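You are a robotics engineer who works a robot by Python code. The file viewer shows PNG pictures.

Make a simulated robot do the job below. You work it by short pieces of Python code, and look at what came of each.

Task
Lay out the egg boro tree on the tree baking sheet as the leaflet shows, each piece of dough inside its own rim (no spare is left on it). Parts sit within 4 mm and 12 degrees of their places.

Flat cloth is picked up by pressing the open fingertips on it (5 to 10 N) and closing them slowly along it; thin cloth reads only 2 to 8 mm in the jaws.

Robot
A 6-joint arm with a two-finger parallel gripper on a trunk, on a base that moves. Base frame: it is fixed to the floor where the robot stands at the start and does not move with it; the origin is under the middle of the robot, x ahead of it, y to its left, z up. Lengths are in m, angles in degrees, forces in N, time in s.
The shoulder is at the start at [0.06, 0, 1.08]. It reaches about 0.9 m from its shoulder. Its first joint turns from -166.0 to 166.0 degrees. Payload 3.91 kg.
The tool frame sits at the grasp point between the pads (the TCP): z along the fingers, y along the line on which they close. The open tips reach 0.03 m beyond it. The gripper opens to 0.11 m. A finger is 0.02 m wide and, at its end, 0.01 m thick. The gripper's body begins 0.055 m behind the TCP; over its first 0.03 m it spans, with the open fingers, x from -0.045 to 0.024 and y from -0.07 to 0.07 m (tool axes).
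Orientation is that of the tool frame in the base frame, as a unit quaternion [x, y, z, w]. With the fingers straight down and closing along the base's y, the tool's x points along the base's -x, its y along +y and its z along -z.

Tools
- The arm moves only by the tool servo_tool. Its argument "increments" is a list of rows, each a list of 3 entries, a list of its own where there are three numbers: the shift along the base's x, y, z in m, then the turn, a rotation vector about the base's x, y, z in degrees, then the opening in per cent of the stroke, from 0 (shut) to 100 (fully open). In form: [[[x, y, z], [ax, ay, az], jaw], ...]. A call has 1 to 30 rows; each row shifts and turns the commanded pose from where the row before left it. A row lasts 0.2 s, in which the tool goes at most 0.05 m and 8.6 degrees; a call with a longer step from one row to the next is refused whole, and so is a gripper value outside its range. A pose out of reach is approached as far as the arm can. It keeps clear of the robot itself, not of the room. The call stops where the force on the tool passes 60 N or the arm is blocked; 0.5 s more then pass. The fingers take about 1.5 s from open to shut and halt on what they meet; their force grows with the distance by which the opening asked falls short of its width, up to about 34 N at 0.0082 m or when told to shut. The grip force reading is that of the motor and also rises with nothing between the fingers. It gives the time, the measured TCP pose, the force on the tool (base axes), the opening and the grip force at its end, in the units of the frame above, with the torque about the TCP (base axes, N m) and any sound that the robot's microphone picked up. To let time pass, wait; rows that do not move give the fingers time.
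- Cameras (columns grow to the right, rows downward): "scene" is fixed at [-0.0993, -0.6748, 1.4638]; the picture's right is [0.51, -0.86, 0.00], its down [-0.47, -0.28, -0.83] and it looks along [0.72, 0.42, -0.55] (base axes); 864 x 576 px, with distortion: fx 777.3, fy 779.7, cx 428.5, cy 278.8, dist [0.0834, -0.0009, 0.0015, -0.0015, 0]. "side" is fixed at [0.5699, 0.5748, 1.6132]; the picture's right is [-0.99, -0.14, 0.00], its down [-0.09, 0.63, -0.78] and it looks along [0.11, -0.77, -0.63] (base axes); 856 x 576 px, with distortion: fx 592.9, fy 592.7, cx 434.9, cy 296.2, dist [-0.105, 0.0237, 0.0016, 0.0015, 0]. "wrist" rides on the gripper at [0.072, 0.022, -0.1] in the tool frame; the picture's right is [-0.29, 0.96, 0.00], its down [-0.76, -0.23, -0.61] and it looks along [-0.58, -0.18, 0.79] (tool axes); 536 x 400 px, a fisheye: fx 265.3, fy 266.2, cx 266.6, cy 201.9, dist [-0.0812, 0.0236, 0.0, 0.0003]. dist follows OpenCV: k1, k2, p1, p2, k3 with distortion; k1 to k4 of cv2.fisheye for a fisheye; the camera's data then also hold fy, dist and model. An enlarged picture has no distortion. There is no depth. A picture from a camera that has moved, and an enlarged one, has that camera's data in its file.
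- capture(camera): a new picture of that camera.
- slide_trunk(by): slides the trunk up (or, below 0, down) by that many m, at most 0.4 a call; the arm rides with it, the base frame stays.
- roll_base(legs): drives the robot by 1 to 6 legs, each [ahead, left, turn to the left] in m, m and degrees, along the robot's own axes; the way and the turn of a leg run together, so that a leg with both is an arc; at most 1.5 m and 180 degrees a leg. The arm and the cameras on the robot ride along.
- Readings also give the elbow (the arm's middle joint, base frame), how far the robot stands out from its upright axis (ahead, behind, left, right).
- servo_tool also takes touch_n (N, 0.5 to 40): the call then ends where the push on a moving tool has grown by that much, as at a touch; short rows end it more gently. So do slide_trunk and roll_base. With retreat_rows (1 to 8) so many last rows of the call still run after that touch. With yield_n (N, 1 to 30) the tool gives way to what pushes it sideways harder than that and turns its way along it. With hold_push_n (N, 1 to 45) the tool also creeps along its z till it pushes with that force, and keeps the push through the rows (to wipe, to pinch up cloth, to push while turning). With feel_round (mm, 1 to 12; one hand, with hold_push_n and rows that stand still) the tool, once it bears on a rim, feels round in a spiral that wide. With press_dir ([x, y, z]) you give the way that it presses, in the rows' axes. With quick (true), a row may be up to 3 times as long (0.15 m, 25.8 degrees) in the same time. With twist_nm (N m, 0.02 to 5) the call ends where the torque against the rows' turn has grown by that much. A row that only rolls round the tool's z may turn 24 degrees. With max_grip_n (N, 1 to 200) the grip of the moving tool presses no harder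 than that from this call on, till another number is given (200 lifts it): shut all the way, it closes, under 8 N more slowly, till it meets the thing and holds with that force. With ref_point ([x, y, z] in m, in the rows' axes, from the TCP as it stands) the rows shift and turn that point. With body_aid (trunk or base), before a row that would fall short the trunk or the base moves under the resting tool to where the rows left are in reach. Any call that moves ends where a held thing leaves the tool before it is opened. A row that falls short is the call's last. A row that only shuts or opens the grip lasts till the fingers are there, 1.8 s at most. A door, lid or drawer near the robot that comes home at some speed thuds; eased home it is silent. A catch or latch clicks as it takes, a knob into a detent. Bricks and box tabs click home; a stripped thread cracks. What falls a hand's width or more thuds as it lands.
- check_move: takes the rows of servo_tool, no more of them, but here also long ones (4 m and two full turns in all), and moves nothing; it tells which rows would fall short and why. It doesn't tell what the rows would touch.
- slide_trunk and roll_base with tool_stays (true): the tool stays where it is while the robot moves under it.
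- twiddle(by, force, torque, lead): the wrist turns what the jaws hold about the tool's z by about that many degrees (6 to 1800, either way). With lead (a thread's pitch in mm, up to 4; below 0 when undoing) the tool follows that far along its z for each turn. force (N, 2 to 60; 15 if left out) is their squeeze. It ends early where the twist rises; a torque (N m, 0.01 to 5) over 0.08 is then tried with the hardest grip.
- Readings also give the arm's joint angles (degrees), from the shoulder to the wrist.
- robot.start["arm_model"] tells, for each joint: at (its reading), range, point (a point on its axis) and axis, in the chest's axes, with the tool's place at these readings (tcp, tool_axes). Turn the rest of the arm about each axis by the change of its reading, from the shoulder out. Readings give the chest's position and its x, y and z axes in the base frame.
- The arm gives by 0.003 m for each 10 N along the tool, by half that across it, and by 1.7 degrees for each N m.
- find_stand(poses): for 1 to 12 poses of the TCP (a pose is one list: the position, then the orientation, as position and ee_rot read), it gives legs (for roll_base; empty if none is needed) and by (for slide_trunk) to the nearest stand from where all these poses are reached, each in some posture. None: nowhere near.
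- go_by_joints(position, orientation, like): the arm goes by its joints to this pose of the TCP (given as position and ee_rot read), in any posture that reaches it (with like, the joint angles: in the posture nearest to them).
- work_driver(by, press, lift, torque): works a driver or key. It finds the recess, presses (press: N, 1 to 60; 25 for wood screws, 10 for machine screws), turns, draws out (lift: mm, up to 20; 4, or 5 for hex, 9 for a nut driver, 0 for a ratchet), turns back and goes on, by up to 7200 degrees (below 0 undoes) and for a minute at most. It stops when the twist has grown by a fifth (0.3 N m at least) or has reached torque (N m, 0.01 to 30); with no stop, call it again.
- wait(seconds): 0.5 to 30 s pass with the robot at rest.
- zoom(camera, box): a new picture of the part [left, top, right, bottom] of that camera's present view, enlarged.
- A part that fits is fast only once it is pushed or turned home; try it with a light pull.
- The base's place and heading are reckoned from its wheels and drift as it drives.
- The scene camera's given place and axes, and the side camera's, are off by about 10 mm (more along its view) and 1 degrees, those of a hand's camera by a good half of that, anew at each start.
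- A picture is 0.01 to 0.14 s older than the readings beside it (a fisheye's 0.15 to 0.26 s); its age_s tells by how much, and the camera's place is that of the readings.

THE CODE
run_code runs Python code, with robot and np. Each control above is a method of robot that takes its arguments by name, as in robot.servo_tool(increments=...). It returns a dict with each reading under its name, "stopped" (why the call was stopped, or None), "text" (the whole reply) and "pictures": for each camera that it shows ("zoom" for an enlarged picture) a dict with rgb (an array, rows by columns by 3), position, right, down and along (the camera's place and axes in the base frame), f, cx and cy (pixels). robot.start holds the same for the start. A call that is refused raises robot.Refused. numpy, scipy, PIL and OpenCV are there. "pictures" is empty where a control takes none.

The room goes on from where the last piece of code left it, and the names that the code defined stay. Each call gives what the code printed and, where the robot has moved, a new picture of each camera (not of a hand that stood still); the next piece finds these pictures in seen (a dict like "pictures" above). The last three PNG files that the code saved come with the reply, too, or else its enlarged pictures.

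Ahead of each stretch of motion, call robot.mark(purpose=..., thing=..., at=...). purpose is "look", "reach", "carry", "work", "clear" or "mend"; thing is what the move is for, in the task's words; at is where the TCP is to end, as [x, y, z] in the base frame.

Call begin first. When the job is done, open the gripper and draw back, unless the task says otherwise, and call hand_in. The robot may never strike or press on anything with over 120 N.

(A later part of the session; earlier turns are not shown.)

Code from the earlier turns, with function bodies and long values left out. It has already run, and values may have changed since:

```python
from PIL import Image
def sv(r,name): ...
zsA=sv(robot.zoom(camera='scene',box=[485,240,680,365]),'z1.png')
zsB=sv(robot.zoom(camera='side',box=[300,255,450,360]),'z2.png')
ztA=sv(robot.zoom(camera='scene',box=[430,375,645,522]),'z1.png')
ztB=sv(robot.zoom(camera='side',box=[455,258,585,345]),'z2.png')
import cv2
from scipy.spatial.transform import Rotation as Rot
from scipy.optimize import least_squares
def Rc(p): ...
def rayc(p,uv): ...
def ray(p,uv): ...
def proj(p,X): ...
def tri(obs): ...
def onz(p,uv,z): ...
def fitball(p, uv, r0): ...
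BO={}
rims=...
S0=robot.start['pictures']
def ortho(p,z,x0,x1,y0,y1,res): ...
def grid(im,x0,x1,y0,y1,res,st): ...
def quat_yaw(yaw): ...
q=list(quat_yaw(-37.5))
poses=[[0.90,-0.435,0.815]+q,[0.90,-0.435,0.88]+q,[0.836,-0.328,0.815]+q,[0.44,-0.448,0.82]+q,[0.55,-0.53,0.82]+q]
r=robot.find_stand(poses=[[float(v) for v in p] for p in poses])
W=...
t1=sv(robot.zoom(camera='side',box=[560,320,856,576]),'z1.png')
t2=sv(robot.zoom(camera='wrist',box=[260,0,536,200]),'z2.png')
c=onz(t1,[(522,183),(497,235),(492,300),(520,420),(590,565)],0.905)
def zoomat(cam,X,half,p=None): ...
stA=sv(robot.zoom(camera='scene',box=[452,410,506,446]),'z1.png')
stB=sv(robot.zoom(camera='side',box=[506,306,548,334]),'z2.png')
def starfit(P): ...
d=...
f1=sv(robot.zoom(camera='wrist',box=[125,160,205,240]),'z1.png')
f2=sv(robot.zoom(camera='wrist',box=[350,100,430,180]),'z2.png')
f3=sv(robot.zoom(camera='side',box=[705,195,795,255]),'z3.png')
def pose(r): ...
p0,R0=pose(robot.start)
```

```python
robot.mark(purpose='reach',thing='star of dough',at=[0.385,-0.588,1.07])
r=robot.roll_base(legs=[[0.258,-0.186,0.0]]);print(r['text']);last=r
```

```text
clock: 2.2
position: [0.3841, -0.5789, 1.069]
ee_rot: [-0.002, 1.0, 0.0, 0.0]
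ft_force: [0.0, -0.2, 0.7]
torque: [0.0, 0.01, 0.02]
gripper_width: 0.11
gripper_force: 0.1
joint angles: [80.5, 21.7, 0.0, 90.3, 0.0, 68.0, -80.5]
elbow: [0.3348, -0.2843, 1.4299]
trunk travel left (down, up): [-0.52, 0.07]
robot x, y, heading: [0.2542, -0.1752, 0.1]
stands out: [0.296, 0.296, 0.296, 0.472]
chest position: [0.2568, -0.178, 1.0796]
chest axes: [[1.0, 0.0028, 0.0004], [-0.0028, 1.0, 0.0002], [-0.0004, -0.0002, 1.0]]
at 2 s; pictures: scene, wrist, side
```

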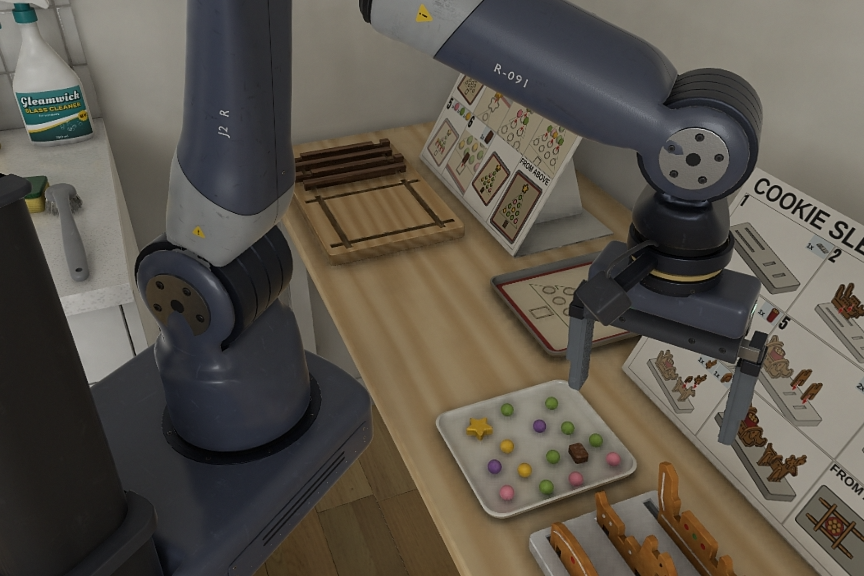

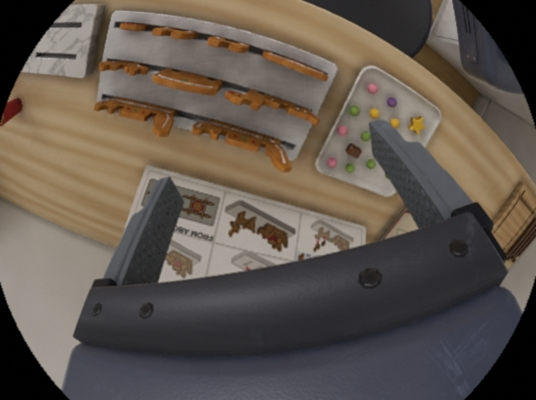

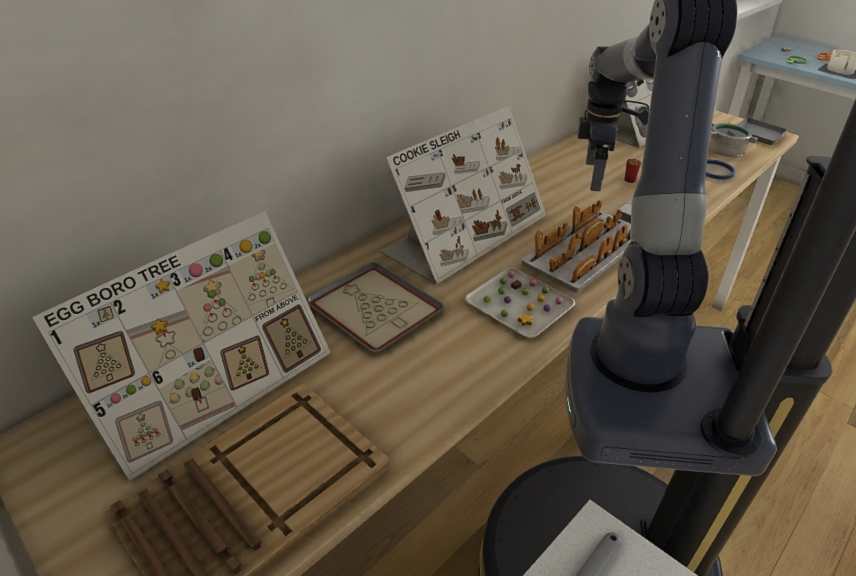

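```python
def Z(cam,box,name=None):
    p=robot.zoom(camera=cam,box=[int(round(v)) for v in box])['pictures']['zoom']
    p['cam']=cam;p['tcp']=pose(last);p['gw']=last['gripper_width']
    if name: sv(p,name)
    return p
w1=Z('wrist',[310,60,450,200],'z1.png')
a1=Z('scene',[555,330,765,470],'z2.png')
b1=Z('side',[555,135,645,195],'z3.png')
p1,R1=pose(last);print(R1.T@(w1['position']-p1),R1.T@Rc(seen['wrist']),R1.T@Rc(w1))
```

```text
[ 0.0708  0.0221 -0.1003] [[-0.2912 -0.7594 -0.5819]
 [ 0.9567 -0.2317 -0.1764]
 [-0.0008 -0.608   0.7939]] [[-0.2912 -0.7594 -0.5819]
 [ 0.9567 -0.2317 -0.1764]
 [-0.0008 -0.608   0.7939]]
at 2 s; pictures: z1.png, z2.png, z3.png
```

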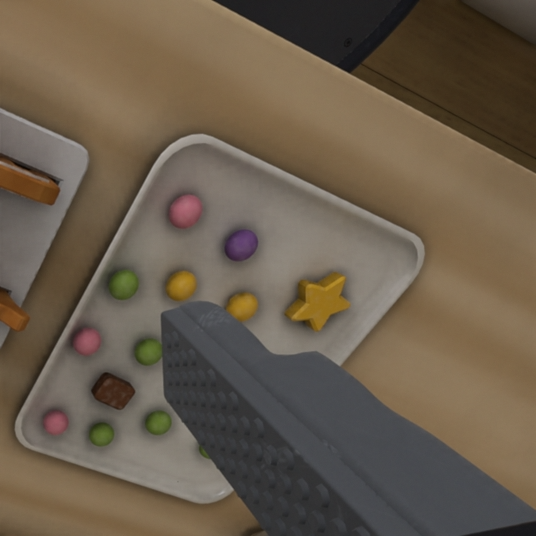

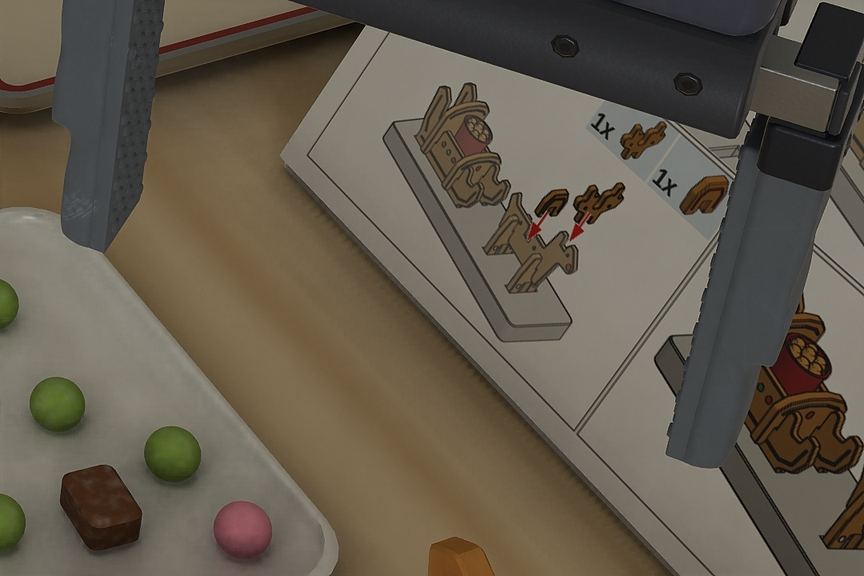

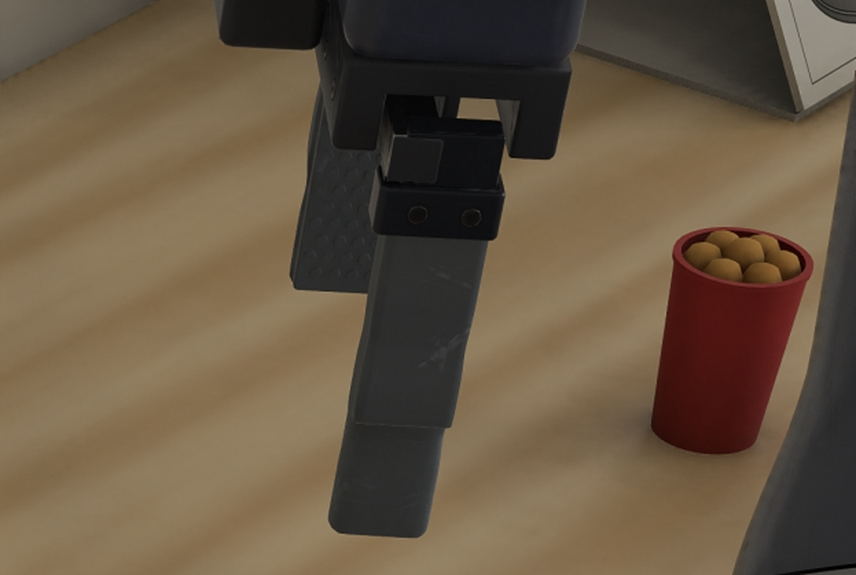

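```python
def yawof(R): return np.degrees(np.arctan2(-R[0,1],R[1,1]))
cmd={'p':np.array([0.3841,-0.5792,1.0696]),'yaw':0.1,'jaw':100.0}
LOG=[]
def log(r):
    global last
    last=r;wp=r['pictures'].get('wrist') or robot.capture(camera='wrist')['pictures']['wrist']
    LOG.append(dict(cmd=cmd['p'].copy(),yaw=cmd['yaw'],p=pose(r)[0],R=pose(r)[1],cp=np.array(wp['position']),cR=Rc(wp),j=r['joint angles'],gw=r['gripper_width'],chest=r['chest position']))
    l=LOG[-1]
    print('stop',len(LOG)-1,r['stopped'],'t',r['clock'],'cmd',l['cmd'],round(l['yaw'],1),'read',l['p'],round(yawof(l['R']),1),'F',r['ft_force'],'gw',r['gripper_width'],'gf',r['gripper_force'],'chest',r['chest position'],[x for x in r['text'].split('\n') if 'sound' in x or 'heard' in x])
log(last)
for p in (w1,a1,b1): p['stop']=0
def Z(cam,box,name=None):
    p=robot.zoom(camera=cam,box=[int(round(v)) for v in box])['pictures']['zoom']
    p['cam']=cam;p['stop']=len(LOG)-1
    if name: sv(p,name)
    return p
def pct(w): return float(np.clip(w/0.11*100,0,100))
def path_rows(ctrl,yaw=None,jaw=None,vmax=0.04,acc=0.016,tw=(0.0,1.0),jw=(0.0,1.0),nmin=2):
    # Bezier curve from the commanded pose through control points; eased speed
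    from math import comb
    C=np.array([cmd['p']]+[np.array(c,float) for c in ctrl]);n=len(C)-1;t=np.linspace(0,1,400)[:,None]
    P=sum(comb(n,i)*t**i*(1-t)**(n-i)*C[i] for i in range(n+1))
    s=np.r_[0,np.cumsum(np.linalg.norm(np.diff(P,axis=0),axis=1))];L=max(s[-1],1e-9)
    yaw=cmd['yaw'] if yaw is None else yaw;jaw=cmd['jaw'] if jaw is None else jaw
    for N in range(nmin,31):
        k=np.arange(N);v=np.minimum(np.minimum((k+0.7)*acc,(N-k-0.5)*acc),vmax)
        if v.sum()<L and N<30: continue
        f=np.r_[0,np.cumsum(v)]/v.sum()
        Y=cmd['yaw']+(yaw-cmd['yaw'])*np.clip((f-tw[0])/(tw[1]-tw[0]),0,1)
        if np.abs(np.diff(Y)).max()<8.3: break
    Q=np.stack([np.interp(f*L,s,P[:,i]) for i in range(3)],1)
    J=cmd['jaw']+(jaw-cmd['jaw'])*np.clip((f-jw[0])/(jw[1]-jw[0]),0,1)
    return [[[float(x) for x in Q[i+1]-Q[i]],[0.0,0.0,float(Y[i+1]-Y[i])],float(J[i+1])] for i in range(N)]
def run(rows,**kw):
    r=robot.servo_tool(increments=rows,**kw)
    cmd['p']=cmd['p']+np.sum([x[0] for x in rows],0);cmd['yaw']+=sum(x[1][2] for x in rows);cmd['jaw']=rows[-1][2]
    log(r);return r
T=np.array([0.518,-0.376,0.90])
rows=path_rows([[0.50,-0.44,1.0],T],yaw=-56.6,jaw=pct(0.042),jw=(0,0.6))
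print(len(rows),robot.check_move(increments=rows+[[[0,0,-0.08],[0,0,0],30],[[0.39,-0.055,0.06],[0,0,37],30],[[0,0,-0.06],[0,0,0],30]])['text'])
robot.mark(purpose='reach',thing='star of dough',at=[0.518,-0.376,0.822])
r=run(rows)
w2=Z('wrist',[130,20,400,290],'z1.png')
```

```text
stop 0 None t 2.2 cmd [ 0.3841 -0.5792  1.0696] 0.1 read [ 0.3841 -0.5789  1.069 ] 0.2 F [0.0, -0.2, 0.7] gw 0.11 gf 0.1 chest [0.2568, -0.178, 1.0796] []
10 every row is in reach
stop 1 None t 4.6 cmd [ 0.518 -0.376  0.9  ] -56.6 read [ 0.5189 -0.3755  0.9004] -56.6 F [0.0, 0.2, 0.8] gw 0.0425 gf 0.0 chest [0.2579, -0.1779, 1.0796] []
at 5 s; pictures: scene, wrist, side, z1.png
```

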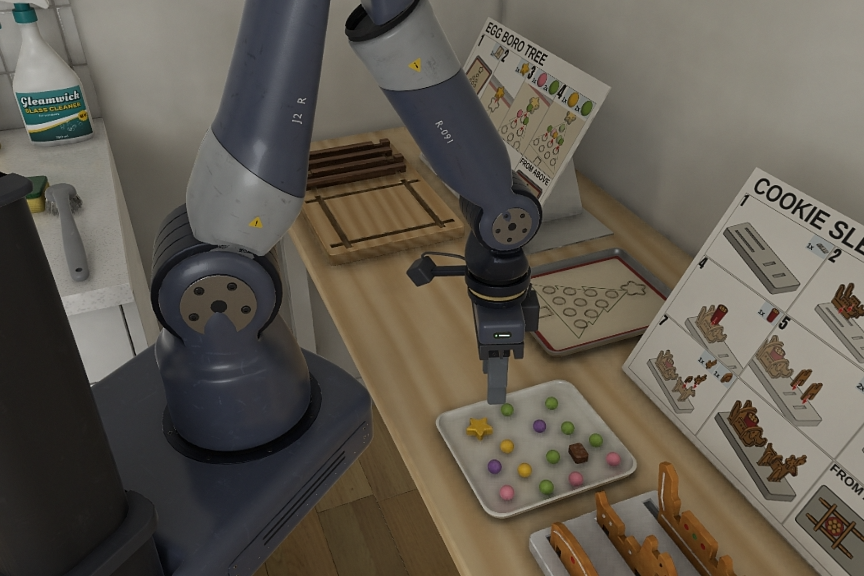

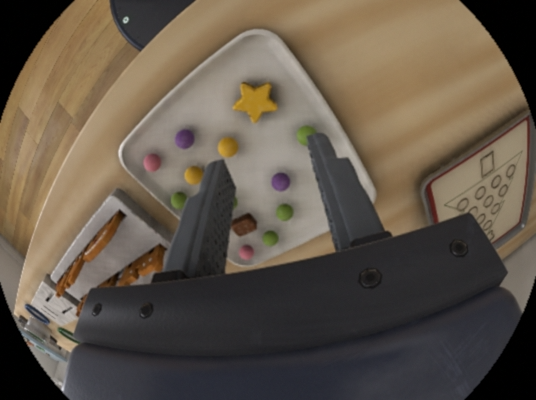

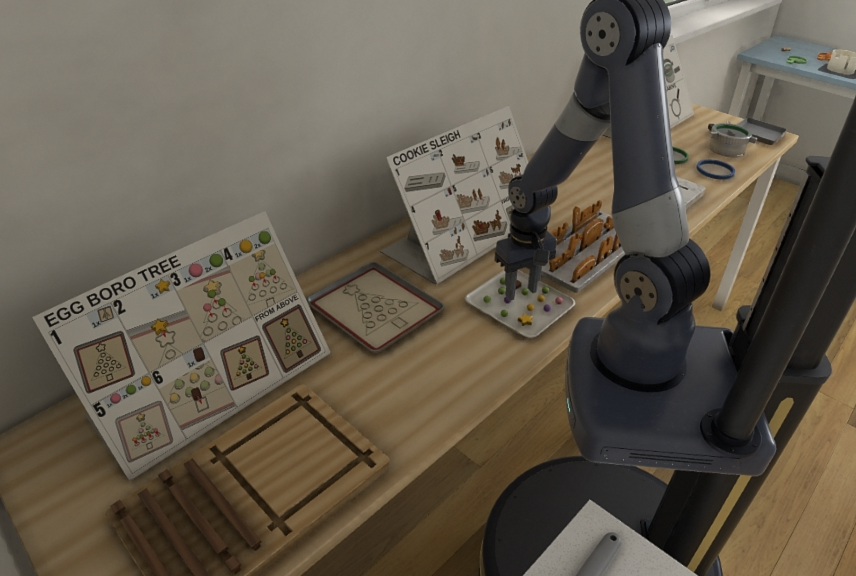

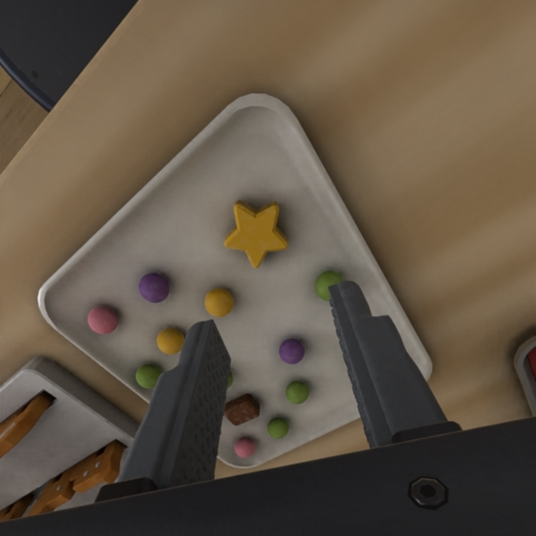

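```python
w2b=Z('wrist',[135,70,335,270],'z1.png')
a2=Z('scene',[440,360,560,440],'z2.png')
b2=Z('side',[475,265,571,329],'z3.png')
w2c=Z('wrist',[420,130,536,246])
for l in LOG: print(l['R'].T@(l['cp']-l['p']),l['R'].T@(l['cp']-l['cmd']),Rot.from_matrix(l['R'].T@l['cR']).as_rotvec(degrees=True))
```

```text
[ 0.0708  0.0221 -0.1003] [ 0.0708  0.0224 -0.0997] [-25.8102 -34.7476 102.6227]
[ 0.0734  0.0203 -0.0998] [ 0.0733  0.0213 -0.1002] [-25.8901 -34.7808 102.5383]
at 5 s; pictures: z1.png, z2.png, z3.png
```

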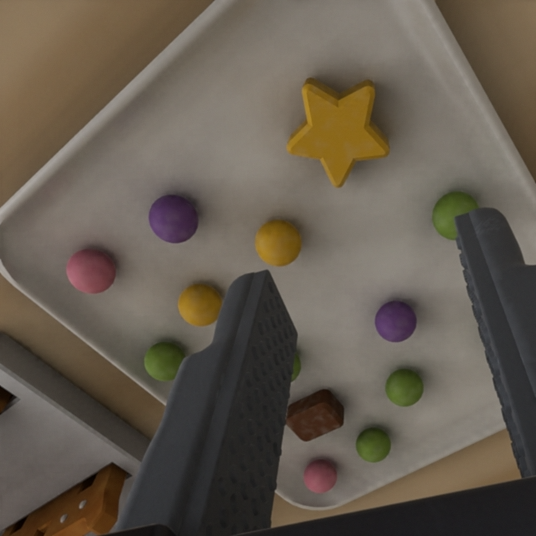

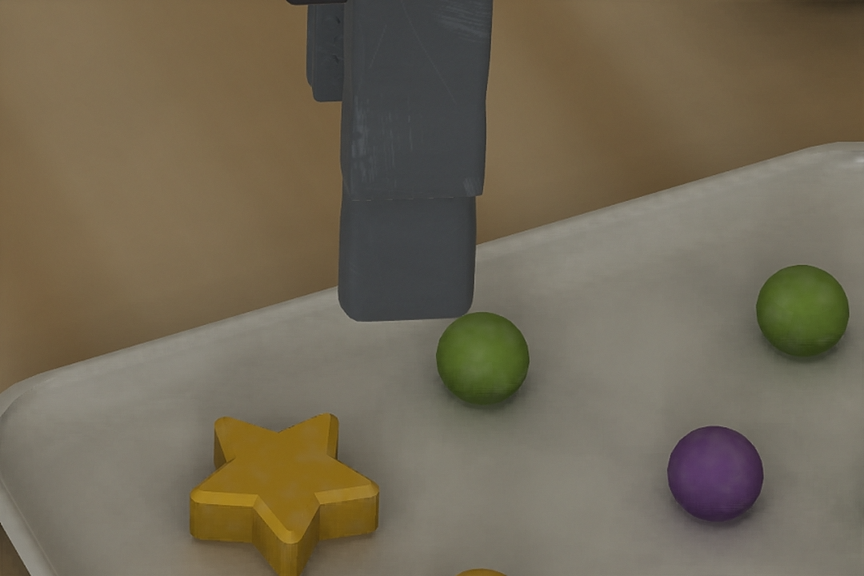

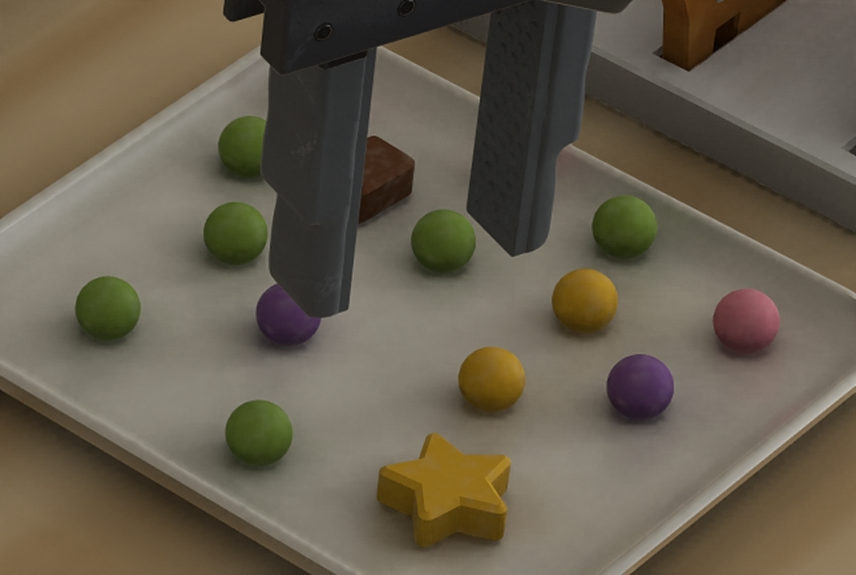

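```python
sv(w2c,'z1.png')
w2d=Z('wrist',[200,70,335,205],'z2.png')
```

```text
at 5 s; pictures: z1.png, z2.png
```

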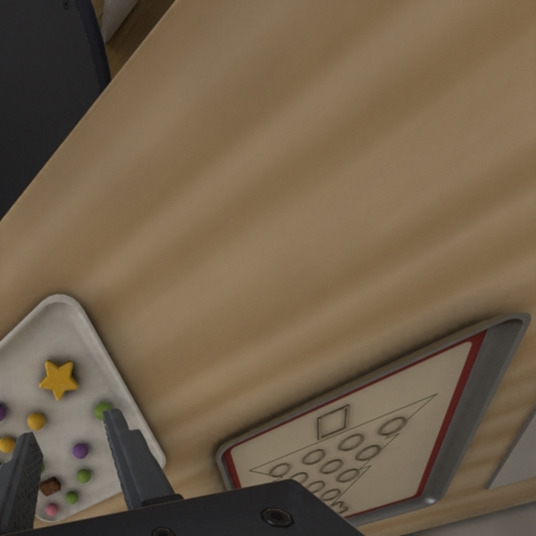

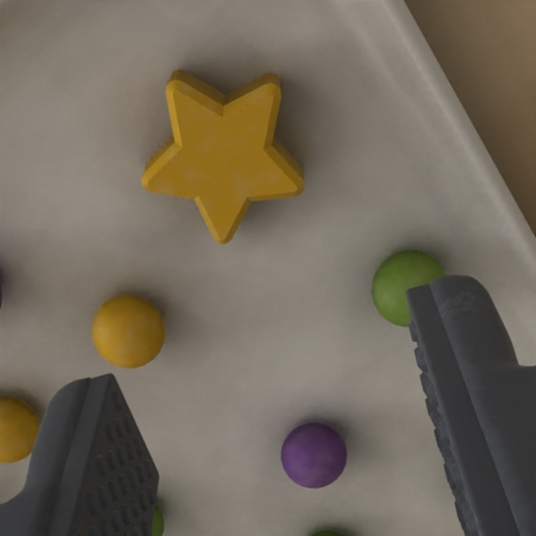

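```python
for p in (zsA,ztA,stA): p['cam']='scene'
for p in (zsB,ztB,stB): p['cam']='side'
for p in (f1,f2): p['cam']='wrist';p['stop']=0
OBS=[]  # cam, stop, kind, key, ray, sigma(rad)
def add(p,kind,key,uv,sig): OBS.append((p['cam'],p.get('stop'),kind,key,rayc(p,uv)[0],sig/p['f']))
LM={};GRP={}
for k,(ca,cb,ra,rb) in BO.items():
    add(ztA,'L',k,ca,0.4);add(ztB,'L',k,cb,0.4);LM[k]=tri([(ztA,ca),(ztB,cb)])[0];GRP[k]=0
for k,(a,b) in rims.items():
    add(zsA,'L',k,a,1.2);add(zsB,'L',k,b,1.2);LM[k]=tri([(zsA,a),(zsB,b)])[0];GRP[k]=1
for i,(a,b) in enumerate([((198,205),(382,440)),((418,447),(667,261)),((431,217),(341,308)),((546,330),(479,226)),((313,213),(365,372)),((480,386),(572,246))]):
    k='t%d'%i;add(zsA,'L',k,a,1.2);add(zsB,'L',k,b,1.2);LM[k]=tri([(zsA,a),(zsB,b)])[0];GRP[k]=2
for k,uv in dict(p1=(185,211),v2=(241,244),g6=(123,283),y2=(181,285),p2=(86,341),p3=(55,422),g4=(101,433),g3=(158,422)).items():
    c,_=fitball(w1,uv,14);add(w1,'L',k,c,0.5)
for k,uv,r0 in (('p1',(91,270),24),('v2',(173,218),24),('y1',(278,242),23),('v1',(395,321),21),('g3',(404,387),19),('g4',(373,444),17),('p3',(320,475),16),('g1',(456,215),24),('y2',(200,304),22),('g6',(165,360),20)):
    c,_=fitball(w2b,uv,r0);add(w2b,'L',k,c,0.4)
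add(w2c,'L','t0',(438,394),1.5);add(w2c,'L','t1',(250,471),1.5)
for p,gw,L in ((f1,.11,[(1,-1,(323,134)),(-1,-1,(416,281))]),(f2,.11,[(1,1,(113,221)),(-1,1,(119,377))]),(w2d,.0423,[(1,-1,(112,373)),(-1,-1,(160,476)),(1,1,(406,290))]),
  (a1,.11,[(1,1,(104,251)),(-1,1,(141,193)),(1,-1,(666,455))]),(b1,.11,[(-1,-1,(294,290))]),(a2,.0423,[(1,1,(314,101))]),(b2,.0423,[(1,-1,(513,256)),(-1,-1,(467,210)),(1,1,(349,310))])):
    for sx,sy,uv in L: add(p,'F',(sx,sy,gw),uv,1.5)
wf=dict(S0['wrist']);wf['cam']='wrist';wf['stop']=0
TP={'s0':[.018,-.055,-.06],'s1':[.018,-.03,-.06],'s2':[.018,.03,-.06],'s3':[.018,.055,-.06]}
for k,uv in zip(TP,[(97,309.5),(146,310.5),(370,278),(458.5,247.5)]): add(wf,'T',k,uv,0.7)
add(a1,'T','s1',(565,46),1);add(a1,'T','s0',(688,84),1);add(b2,'T','s3',(323,32),1);add(b2,'T','s2',(406,7),1)
M0p=np.array([0.072,0.022,-0.1]);M0R=Rot.from_matrix([l['R'].T@l['cR'] for l in LOG]).mean().as_matrix()
def rv(v): return Rot.from_rotvec(v).as_matrix()
def stop_prior(l):
    R=Rot.from_matrix([l['R'],l['cR']@M0R.T]).mean().as_matrix()
    return 0.75*l['p']+0.25*(l['cp']-R@M0p),R
CAL={}
def BA(verbose=True):
    ks=list(LM);ts=list(TP);ss=sorted({o[1] for o in OBS if o[1] is not None and (o[0]=='wrist')==(o[2]=='L')})
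    SP={s:stop_prior(LOG[s]) for s in ss};RC={c:Rc(S0[c]) for c in('scene','side')}
    x0=np.r_[np.zeros(18),0.01,0.001,0.797,0.79,0.788,np.zeros(6*len(ss)),np.ravel([LM[k][:2] for k in ks]),np.ravel([TP[k] for k in ts])]
    def unp(x):
        C={c:(S0[c]['position']+x[6*i:6*i+3],rv(x[6*i+3:6*i+6])@RC[c]) for i,c in enumerate(('scene','side'))}
        C['wrist']=(M0p+x[12:15],rv(x[15:18])@M0R);o=23
        P={s:(SP[s][0]+x[o+6*i:o+6*i+3],rv(x[o+6*i+3:o+6*i+6])@SP[s][1]) for i,s in enumerate(ss)};o+=6*len(ss)
        L={k:np.r_[x[o+2*i:o+2*i+2],x[20+GRP[k]]] for i,k in enumerate(ks)};o+=2*len(ks)
        return C,P,L,{k:x[o+3*i:o+3*i+3] for i,k in enumerate(ts)}
    D=np.array([o[4] for o in OBS]);E1=np.cross([0,1,0],D);E1/=np.linalg.norm(E1,axis=1)[:,None];E2=np.cross(D,E1);SG=np.array([o[5] for o in OBS])
    def res(x):
        C,P,L,T=unp(x);V=[]
        for cam,s,kind,key,d,sig in OBS:
            if kind=='L':
                X=L[key]
                if cam=='wrist': X=(X-P[s][0])@P[s][1]
            else:
                X=np.array([key[0]*x[18],key[1]*(key[2]/2+x[19]),0.03]) if kind=='F' else T[key]
                if cam!='wrist': X=P[s][0]+P[s][1]@X
            V.append((X-C[cam][0])@C[cam][1])
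        V=np.array(V);V/=np.linalg.norm(V,axis=1)[:,None]
        e=np.c_[(V*E1).sum(1)/SG,(V*E2).sum(1)/SG].ravel()
        pr=np.r_[x[:18]/np.repeat([.015,.025,.015,.025,.006,.012],3),(x[18]-.01)/.0005,(x[19]-.0007)/.001,x[23:23+6*len(ss)]/np.tile(np.repeat([.0005,.0015],3),len(ss))]
        return np.r_[e,pr]
    s=least_squares(res,x0,x_scale=0.001,loss='soft_l1',f_scale=2);x=s.x
    C,P,L,T=unp(x);CAL.update(C=C,P=P,x=x);LM.update(L);TP.update(T)
    sd=np.sqrt(np.diag(np.linalg.pinv(s.jac.T@s.jac)))
    e=s.fun[:2*len(OBS)].reshape(-1,2)
    print('rms',np.sqrt((e**2).mean()),'z',x[20:23],sd[20:23])
    if verbose:
        print('scene',x[:3],np.degrees(x[3:6]),'side',x[6:9],np.degrees(x[9:12]));print('wrist',x[12:15],sd[12:15],np.degrees(x[15:18]),'finger',x[18:20])
        for i,st in enumerate(ss): print('stop',st,'true-cmd',P[st][0]-LOG[st]['cmd'],'true-read',P[st][0]-LOG[st]['p'],np.degrees(x[26+6*i:29+6*i]))
    for o,ee in zip(OBS,e):
        if np.abs(ee).max()>2.5: print('  out',o[:4],ee)
def cal(p,P=None):
    q=dict(p);c,R=CAL['C'][p['cam']]
    if p['cam']=='wrist':
        tp,tR=P or CAL['P'].get(p['stop']) or stop_prior(LOG[p['stop']]);c,R=tp+tR@c,tR@R
    q.update(position=c,right=R[:,0],down=R[:,1],along=R[:,2]);return q
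BA()
for k in LM: print(k,LM[k])
print(TP)
print([round(2*BO[k][2]*np.linalg.norm(LM[k]-CAL['C']['scene'][0]),4) for k in BO])
```

```text
rms 1.0585721396730163 z [0.8089 0.8039 0.8023] [0.0006 0.0007 0.0007]
scene [-0.0104  0.0007  0.0167] [0.6263 0.5709 0.4923] side [-0.0038  0.0098  0.0135] [-0.1441 -0.3346 -0.3253]
wrist [-0.0047 -0.0028  0.0094] [0.0004 0.0004 0.0004] [ 0.3857 -0.9603  0.1463] finger [0.0098 0.0011]
stop 0 true-cmd [ 0.0002  0.001  -0.0004] true-read [0.0002 0.0007 0.0002] [ 0.1579  0.036  -0.1713]
stop 1 true-cmd [ 0.0004 -0.0001  0.0002] true-read [-0.0005 -0.0006 -0.0002] [-0.3073  0.1509  0.5603]
  out ('wrist', 1, 'L', 'v2') [-2.6811  1.0891]
  out ('scene', 0, 'F', (-1, 1, 0.11)) [-0.5658  2.5097]
  out ('scene', 1, 'F', (1, 1, 0.0423)) [ 4.1284 -0.0287]
  out ('side', 1, 'F', (1, -1, 0.0423)) [ 2.0891 -6.4657]
  out ('side', 1, 'F', (-1, -1, 0.0423)) [ 1.3057 -7.1841]
  out ('side', 1, 'F', (1, 1, 0.0423)) [ 2.1411 -5.5508]
g1 [ 0.5496 -0.3792  0.8089]
g2 [ 0.5884 -0.422   0.8089]
g3 [ 0.5584 -0.4556  0.8089]
g4 [ 0.5564 -0.4919  0.8089]
g5 [ 0.5068 -0.459   0.8089]
g6 [ 0.4618 -0.4704  0.8089]
y1 [ 0.4947 -0.4062  0.8089]
y2 [ 0.472  -0.4395  0.8089]
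p1 [ 0.4329 -0.4365  0.8089]
p2 [ 0.4893 -0.4938  0.8089]
p3 [ 0.5387 -0.5194  0.8089]
v1 [ 0.5441 -0.4253  0.8089]
v2 [ 0.4591 -0.4078  0.8089]
r1 [ 0.862  -0.4012  0.8039]
r21 [ 0.8498 -0.3726  0.8039]
r22 [ 0.8309 -0.3972  0.8039]
r31 [ 0.8374 -0.3438  0.8039]
r32 [ 0.8186 -0.3684  0.8039]
r33 [ 0.7998 -0.3932  0.8039]
r41 [ 0.8251 -0.315   0.8039]
r42 [ 0.8063 -0.3397  0.8039]
r43 [ 0.7875 -0.3644  0.8039]
r44 [ 0.7684 -0.3892  0.8039]
t0 [ 0.8266 -0.2817  0.8023]
t1 [ 0.7364 -0.3995  0.8023]
t2 [ 0.8597 -0.3546  0.8023]
t3 [ 0.8159 -0.4123  0.8023]
t4 [ 0.8417 -0.3184  0.8023]
t5 [ 0.7761 -0.4046  0.8023]
{'s0': array([ 0.0242, -0.0455, -0.0647]), 's1': array([ 0.0241, -0.0247, -0.0646]), 's2': array([ 0.0238,  0.0264, -0.064 ]), 's3': array([ 0.0239,  0.0473, -0.0639])}
[np.float64(0.0158), np.float64(0.0158), np.float64(0.0158), np.float64(0.0158), np.float64(0.0158), np.float64(0.0159), np.float64(0.0158), np.float64(0.0158), np.float64(0.0158), np.float64(0.0159), np.float64(0.0159), np.float64(0.0158), np.float64(0.0158)]
at 5 s; pictures: none, as the robot has not moved
```

```python
for k in ('g1','g2','y1','p1'):
    uv=proj(cal(b2),LM[k])[0];c,_=fitball(b2,uv,33);print(k,uv,c)
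for k in ('g1','g2','v1'):
    uv=proj(cal(a2),LM[k])[0];c,_=fitball(a2,uv,47);print(k,uv,c)
for k,r0 in (('y1',36),('v1',33)):
    uv=proj(cal(w2d),LM[k])[0];c,rr=fitball(w2d,uv,r0);print(k,uv,c,2*np.sin(rr)*np.linalg.norm(LM[k]-cal(w2d)['position']))
import inspect
OPT=dict(sp=.0005,sr=.0015,sf=1e-5,tilt=1e-5)
def BA(verbose=True):
    ks=list(LM);ts=list(TP);ss=sorted({o[1] for o in OBS if o[1] is not None and (o[0]=='wrist')==(o[2]=='L')})
    SP={s:stop_prior(LOG[s]) for s in ss};RC={c:Rc(S0[c]) for c in('scene','side')}
    x0=np.r_[np.zeros(18),0.01,0.001,0.808,0.803,0.801,np.zeros(6*len(ss)),np.ravel([LM[k][:2] for k in ks]),np.ravel([TP[k] for k in ts]),np.zeros(5)]
    def unp(x):
        C={c:(S0[c]['position']+x[6*i:6*i+3],rv(x[6*i+3:6*i+6])@RC[c]) for i,c in enumerate(('scene','side'))}
        C['wrist']=(M0p+x[12:15],rv(x[15:18])@M0R);o=23
        P={s:(SP[s][0]+x[o+6*i:o+6*i+3],rv(x[o+6*i+3:o+6*i+6])@SP[s][1]) for i,s in enumerate(ss)};o+=6*len(ss)
        L={k:np.r_[x[o+2*i:o+2*i+2],x[20+GRP[k]]+x[-2:]@(x[o+2*i:o+2*i+2]-([0.51,-0.45] if GRP[k]==0 else [0.82,-0.37]))] for i,k in enumerate(ks)};o+=2*len(ks)
        return C,P,L,{k:x[o+3*i:o+3*i+3] for i,k in enumerate(ts)}
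    D=np.array([o[4] for o in OBS]);E1=np.cross([0,1,0],D);E1/=np.linalg.norm(E1,axis=1)[:,None];E2=np.cross(D,E1);SG=np.array([o[5] for o in OBS])
    CI=np.array([('scene','side','wrist').index(o[0]) for o in OBS])
    def res(x):
        C,P,L,T=unp(x);V=[]
        for cam,s,kind,key,d,sig in OBS:
            if kind=='L':
                X=L[key]
                if cam=='wrist': X=(X-P[s][0])@P[s][1]
            else:
                X=np.array([key[0]*x[18],key[1]*(key[2]/2+x[19]),0.03]) if kind=='F' else T[key]
                if cam!='wrist': X=P[s][0]+P[s][1]@X
            V.append((X-C[cam][0])@C[cam][1])
        V=np.array(V);V[:,:2]*=(1+x[-5:-2][CI])[:,None];V/=np.linalg.norm(V,axis=1)[:,None]
        e=np.c_[(V*E1).sum(1)/SG,(V*E2).sum(1)/SG].ravel()
        pr=np.r_[x[:18]/np.repeat([.015,.025,.015,.025,.006,.012],3),(x[18]-.01)/.0005,(x[19]-.0007)/.001,x[23:23+6*len(ss)]/np.tile(np.repeat([OPT['sp'],OPT['sr']],3),len(ss)),x[-5:-2]/OPT['sf'],x[-2:]/OPT['tilt']]
        return np.r_[e,pr]
    s=least_squares(res,x0,x_scale=0.001,loss='soft_l1',f_scale=2);x=s.x
    C,P,L,T=unp(x);CAL.update(C=C,P=P,x=x);LM.update(L);TP.update(T)
    sd=np.sqrt(np.diag(np.linalg.pinv(s.jac.T@s.jac)))
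    e=s.fun[:2*len(OBS)].reshape(-1,2)
    print('cost',s.cost,'rms',np.sqrt((e**2).mean()),'z',x[20:23],sd[20:23],'f,tilt',x[-5:])
    if verbose:
        print('scene',x[:3],np.degrees(x[3:6]),'side',x[6:9],np.degrees(x[9:12]));print('wrist',x[12:15],sd[12:15],np.degrees(x[15:18]),'finger',x[18:20])
        for i,st in enumerate(ss): print('stop',st,'true-cmd',P[st][0]-LOG[st]['cmd'],'true-read',P[st][0]-LOG[st]['p'],np.degrees(x[26+6*i:29+6*i]))
    for o,ee in zip(OBS,e):
        if np.abs(ee).max()>2.5: print('  out',o[:4],ee)
for o in (dict(sp=.003,sr=.01,sf=1e-5,tilt=1e-5),dict(sp=.0005,sr=.0015,sf=.01,tilt=1e-5),dict(sp=.0005,sr=.0015,sf=1e-5,tilt=.01),dict(sp=.003,sr=.01,sf=.01,tilt=1e-5)):
    OPT.update(o);print(o);BA();P=CAL['P'][1];print('y1 in tool',(LM['y1']-P[0])@P[1],'rel tip',LM['y1']-P[0]-P[1]@[0,0,.03])
```

```text
g1 [258.187  432.3762] [258.5133 432.6004]
g2 [107.2646 307.3622] [107.4038 307.9239]
y1 [490.6493 378.5576] [491.3623 378.9143]
p1 [745.4877 319.9348] [745.8275 320.5828]
g1 [481.5025 357.9892] [482.2061 357.8772]
g2 [802.1056 310.3014] [802.1602 310.3223]
v1 [714.3571 473.1279] [714.7751 473.2085]
y1 [126.8772 332.0142] [128.0123 331.151 ] 0.015742238267026202
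v1 [313.3924 456.0446] [313.4288 455.0915] 0.0157287267113197
{'sp': 0.003, 'sr': 0.01, 'sf': 1e-05, 'tilt': 1e-05}
cost 66.66662931177092 rms 0.9876148691248534 z [0.8095 0.8045 0.8029] [0.0022 0.0023 0.0023] f,tilt [ 0. -0.  0.  0.  0.]
scene [-0.0072 -0.0012  0.0144] [0.785  0.6416 0.5658] side [-0.0008  0.0062  0.0066] [-0.3061 -0.203  -0.4401]
wrist [-0.0057 -0.0037  0.0093] [0.0009 0.0007 0.0007] [ 0.0694 -0.5938  0.0873] finger [0.0097 0.001 ]
stop 0 true-cmd [ 0.0005  0.0006 -0.0011] true-read [ 0.0005  0.0003 -0.0005] [ 0.144  -0.1174 -0.4533]
stop 1 true-cmd [0.0005 0.0001 0.0002] true-read [-0.0004 -0.0004 -0.0002] [-1.0096  0.5507  0.4414]
  out ('scene', 1, 'F', (1, 1, 0.0423)) [3.9521 0.804 ]
  out ('side', 1, 'F', (1, -1, 0.0423)) [ 1.1899 -6.441 ]
  out ('side', 1, 'F', (-1, -1, 0.0423)) [ 0.5531 -7.2781]
  out ('side', 1, 'F', (1, 1, 0.0423)) [ 1.3742 -4.7074]
y1 in tool [-0.0109 -0.0359  0.0914] rel tip [-0.0241 -0.0301 -0.0607]
{'sp': 0.0005, 'sr': 0.0015, 'sf': 0.01, 'tilt': 1e-05}
cost 94.9356356943328 rms 1.0486082408504116 z [0.8088 0.8038 0.8022] [0.0006 0.0007 0.0007] f,tilt [-0.002  -0.0064  0.0026  0.      0.    ]
scene [-0.0094  0.0013  0.016 ] [0.6244 0.5735 0.489 ] side [-0.0043  0.0036  0.0089] [-0.1295 -0.3875 -0.2823]
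wrist [-0.0044 -0.0028  0.0091] [0.0005 0.0004 0.0007] [ 0.3679 -0.9546  0.1395] finger [0.0098 0.0011]
stop 0 true-cmd [ 0.0002  0.0009 -0.0004] true-read [0.0002 0.0006 0.0002] [ 0.1578  0.0439 -0.1674]
stop 1 true-cmd [ 0.0005 -0.0001  0.0002] true-read [-0.0004 -0.0006 -0.0002] [-0.3549  0.1417  0.5472]
  out ('wrist', 1, 'L', 'v2') [-2.7164  1.0879]
  out ('scene', 0, 'F', (-1, 1, 0.11)) [-0.6584  2.6335]
  out ('scene', 1, 'F', (1, 1, 0.0423)) [ 3.7344 -0.1741]
  out ('side', 1, 'F', (1, -1, 0.0423)) [ 2.154  -6.3993]
  out ('side', 1, 'F', (-1, -1, 0.0423)) [ 1.3682 -7.1611]
  out ('side', 1, 'F', (1, 1, 0.0423)) [ 2.1779 -5.4346]
y1 in tool [-0.0114 -0.0363  0.0915] rel tip [-0.0238 -0.0301 -0.0614]
{'sp': 0.0005, 'sr': 0.0015, 'sf': 1e-05, 'tilt': 0.01}
cost 88.5046737428368 rms 1.0229257812929944 z [0.8098 0.8082 0.8066] [0.0007 0.0015 0.0015] f,tilt [-0.     -0.      0.      0.0116  0.0005]
scene [-0.0148 -0.0025  0.0112] [0.6979 0.014  0.7442] side [-0.0136  0.0102  0.0122] [-0.2317 -0.9092 -0.1716]
wrist [-0.0036 -0.0034  0.0099] [0.0005 0.0004 0.0005] [ 0.1899 -1.4498  0.0292] finger [0.0099 0.0011]
stop 0 true-cmd [-0.0002  0.0006 -0.001 ] true-read [-0.0002  0.0003 -0.0004] [ 0.0865  0.0237 -0.1345]
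stop 1 true-cmd [0.0009 0.0003 0.0008] true-read [ 0.     -0.0002  0.0004] [-0.1297  0.0754  0.5773]
  out ('wrist', 1, 'L', 'v2') [-2.6859  1.0725]
  out ('scene', 0, 'F', (-1, 1, 0.11)) [-0.3744  2.7267]
  out ('scene', 1, 'F', (1, 1, 0.0423)) [4.4492 0.6895]
  out ('side', 1, 'F', (1, -1, 0.0423)) [ 1.7718 -6.3765]
  out ('side', 1, 'F', (-1, -1, 0.0423)) [ 0.9342 -6.8758]
  out ('side', 1, 'F', (1, 1, 0.0423)) [ 1.4385 -5.1108]
y1 in tool [-0.0118 -0.0361  0.0912] rel tip [-0.0232 -0.0301 -0.0612]
{'sp': 0.003, 'sr': 0.01, 'sf': 0.01, 'tilt': 1e-05}
cost 64.20465678615825 rms 0.9351014706681865 z [0.8098 0.8046 0.8031] [0.0023 0.0023 0.0023] f,tilt [ 0.0043 -0.004   0.0106  0.      0.    ]
scene [-0.0088 -0.002   0.0162] [0.7889 0.6825 0.5192] side [0.0005 0.0008 0.0015] [-0.3382 -0.1749 -0.4735]
wrist [-0.0047 -0.0035  0.0082] [0.001  0.0007 0.0009] [ 0.0648 -0.6345  0.1012] finger [0.0097 0.001 ]
stop 0 true-cmd [ 0.0004  0.0004 -0.0012] true-read [ 0.0004  0.0001 -0.0006] [ 0.3552 -0.0333 -0.3331]
stop 1 true-cmd [0.0006 0.0005 0.0003] true-read [-0.0003 -0.     -0.0001] [-1.1571  0.6504  0.3737]
  out ('scene', 0, 'F', (-1, 1, 0.11)) [-0.6127  2.596 ]
  out ('scene', 1, 'F', (1, 1, 0.0423)) [2.5937 0.4481]
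  out ('side', 1, 'F', (1, -1, 0.0423)) [ 1.3448 -5.9874]
  out ('side', 1, 'F', (-1, -1, 0.0423)) [ 0.615  -6.9806]
  out ('side', 1, 'F', (1, 1, 0.0423)) [ 1.2117 -3.9765]
y1 in tool [-0.0111 -0.0359  0.0914] rel tip [-0.0242 -0.0304 -0.0606]
at 5 s; pictures: none, as the robot has not moved
```

```python
OPT.update(sp=.0005,sr=.0015,sf=1e-5,tilt=1e-5)
OBS_all=list(OBS);OBS[:]=[o for o in OBS if o[2]!='T'];TP_all=dict(TP);TP.clear()
BA()
def fingers(gw):
    out=[]
    for s in (-1,1):
        y=s*(gw/2+CAL['x'][19]);out.append(np.array([[.01,y,0],[.01,y,.03],[-.01,y,.03],[-.01,y,0]]))
    return out
def draw(p,name,polys=(),pts=(),fing=True,P=None,sc=1):
    q=cal(p,P);im=np.asarray(p['rgb']).astype(np.float32);im=np.clip(im*1.5,0,255).astype(np.uint8)
    if sc!=1: im=cv2.resize(im,None,fx=sc,fy=sc,interpolation=cv2.INTER_CUBIC)
    polys=list(polys)
    if fing:
        tp,tR=P or CAL['P'].get(p['stop']) or stop_prior(LOG[p['stop']]);polys+=[tp+f@tR.T for f in fingers(LOG[p['stop']]['gw'])]
    for L in polys: cv2.polylines(im,[np.round(((proj(q,L)+.5)*sc-.5)*16).astype(np.int32)],False,(0,255,255),1,cv2.LINE_AA,4)
    for X in pts: cv2.circle(im,tuple(int(v) for v in np.round(((proj(q,X)[0]+.5)*sc-.5)*16)),24,(255,0,0),-1,cv2.LINE_AA,4)
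    Image.fromarray(im).save(name)
draw(b2,'z1.png');draw(a2,'z2.png');draw(a1,'z3.png')
for p in (f1,f2,w1,w2,w2b,w2c,w2d): print(p['f'],p['cx'],p['cy'],p['along'],p['right'])
```

```text
cost 92.34350741566669 rms 1.134826714418142 z [0.809  0.804  0.8025] [0.0006 0.0007 0.0007] f,tilt [-0. -0.  0.  0.  0.]
scene [-0.0102  0.0001  0.016 ] [0.6768 0.5573 0.5275] side [-0.0031  0.0102  0.0127] [-0.1804 -0.3007 -0.3408]
wrist [-0.0046 -0.0029  0.0089] [0.0003 0.0004 0.0005] [ 0.3465 -0.9021  0.1193] finger [0.0098 0.0012]
stop 0 true-cmd [ 0.0003  0.001  -0.0004] true-read [0.0003 0.0007 0.0002] [ 0.1363  0.0183 -0.1854]
stop 1 true-cmd [ 0.0004 -0.0002  0.0002] true-read [-0.0005 -0.0007 -0.0002] [-0.2169  0.1601  0.5443]
  out ('scene', 1, 'F', (1, 1, 0.0423)) [ 4.8161 -0.1317]
  out ('side', 1, 'F', (1, -1, 0.0423)) [ 2.3753 -6.9541]
  out ('side', 1, 'F', (-1, -1, 0.0423)) [ 1.5032 -7.6775]
  out ('side', 1, 'F', (1, 1, 0.0423)) [ 2.012  -6.0588]
1420.3 873.0 279.7 [ 0.5824 -0.1753 -0.7938] [0.2894 0.9572 0.001 ]
1142.9 -376.2 600.4 [ 0.5824 -0.1753 -0.7938] [0.2894 0.9572 0.001 ]
612.2 -101.5 515.7 [ 0.5826 -0.1741 -0.794 ] [0.2874 0.9578 0.0008]
358.5 272.1 378.0 [ 0.1762 -0.583  -0.7931] [0.9586 0.2845 0.0039]
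578.2 364.0 364.4 [ 0.1762 -0.583  -0.7931] [0.9586 0.2845 0.0039]
217.9 68.5 467.2 [ 0.1762 -0.583  -0.7931] [0.9586 0.2845 0.0039]
914.5 264.0 523.7 [ 0.1762 -0.583  -0.7931] [0.9586 0.2845 0.0039]
at 5 s; pictures: z1.png, z2.png, z3.png
```

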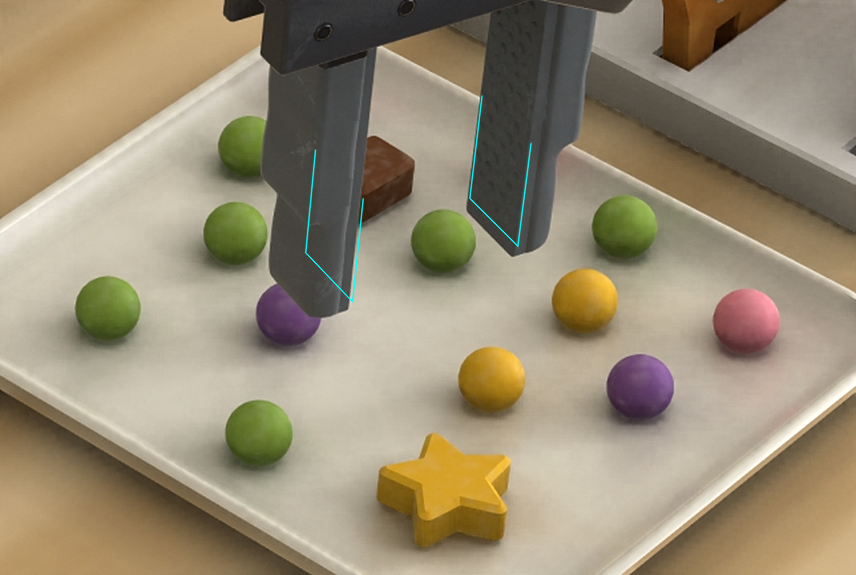

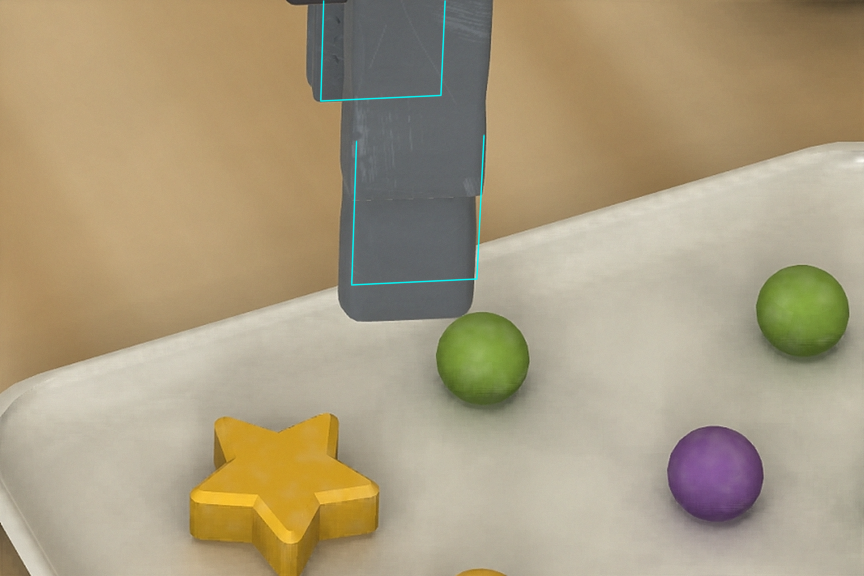

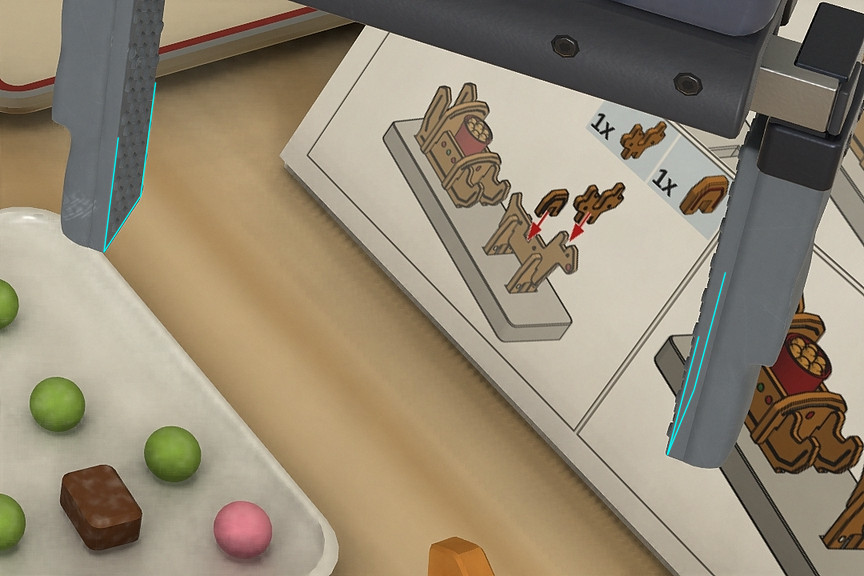

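```python
import time
time.sleep(0.5)
r=robot.capture(camera='wrist');print(r['text']);print({k:v for k,v in r['pictures']['wrist'].items() if k!='rgb'})
w2e=Z('wrist',[200,70,335,205],'z1.png')
for k,r0 in (('y1',36),('v1',33)):
    uv=proj(cal(w2d),LM[k])[0];print(k,fitball(w2d,uv,r0),fitball(w2e,uv,r0))
print(w2d['age_s'],w2e['age_s'],w2d['position'],w2e['position'])
```

```text
taken
{'position': array([ 0.4952, -0.3031,  1.0002]), 'right': array([0.9586, 0.2845, 0.0039]), 'down': array([ 0.2233, -0.7611,  0.609 ]), 'along': array([ 0.1762, -0.583 , -0.7931]), 'f': 265.3, 'cx': 266.6, 'cy': 201.9, 'fy': 266.2, 'dist': array([-0.0812,  0.0236,  0.    ,  0.0003]), 'model': 'fisheye', 'age_s': 0.212}
y1 (array([127.9982, 331.1379]), np.float64(0.038251569309630896)) (array([127.9891, 331.166 ]), np.float64(0.03825808082858794))
v1 (array([313.437, 455.089]), np.float64(0.03563255817964645)) (array([313.4403, 455.1097]), np.float64(0.035632263828458265))
0.212 0.212 [ 0.4952 -0.3031  1.0002] [ 0.4952 -0.3031  1.0002]
at 5 s; pictures: z1.png
```

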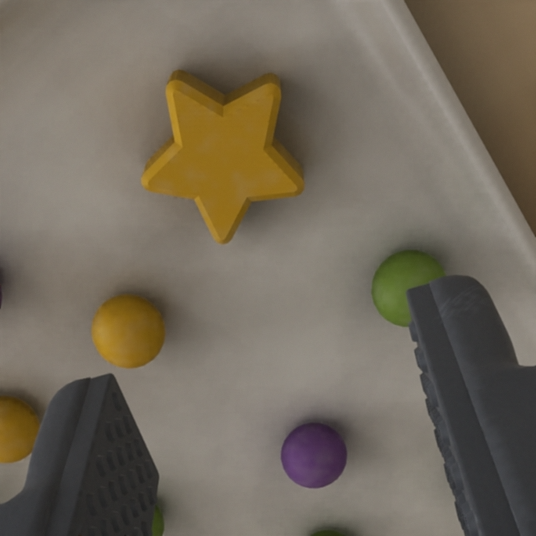

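```python
r=robot.wait(seconds=0.5);print(r['text'])
w2e=Z('wrist',[200,70,335,205])
for k,r0 in (('y1',36),('v1',33)):
    uv=proj(cal(w2d),LM[k])[0];print(k,fitball(w2d,uv,r0),fitball(w2e,uv,r0))
print(w2d['age_s'],w2e['age_s'],w2d['position'],w2e['position'])
```

```text
clock: 5.1
position: [0.5188, -0.3758, 0.9008]
ee_rot: [0.474, 0.88, 0.001, 0.001]
ft_force: [-0.1, -0.2, 0.4]
mean force: [0.04, -0.55, 0.13]
torque: [0.02, -0.02, -0.01]
gripper_width: 0.0425
gripper_force: 0.1
joint angles: [44.8, 28.2, 0.0, 123.0, 0.5, 28.6, 11.5]
elbow: [0.4204, -0.2814, 1.4161]
trunk travel left (down, up): [-0.52, 0.07]
robot x, y, heading: [0.2542, -0.1751, 0.1]
stands out: [0.32, 0.296, 0.296, 0.296]
chest position: [0.2578, -0.1779, 1.0796]
chest axes: [[1.0, 0.0028, -0.0002], [-0.0028, 1.0, 0.0001], [0.0002, -0.0001, 1.0]]
y1 (array([127.9982, 331.1379]), np.float64(0.038251569309630896)) (array([117.2147, 346.9169]), np.float64(0.03849081394929061))
v1 (array([313.437, 455.089]), np.float64(0.03563255817964645)) (array([306.1444, 467.7186]), np.float64(0.035892478534086454))
0.212 0.221 [ 0.4952 -0.3031  1.0002] [ 0.4949 -0.3035  1.0007]
at 5 s; pictures: scene, wrist, side, 042_zoom.png
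```

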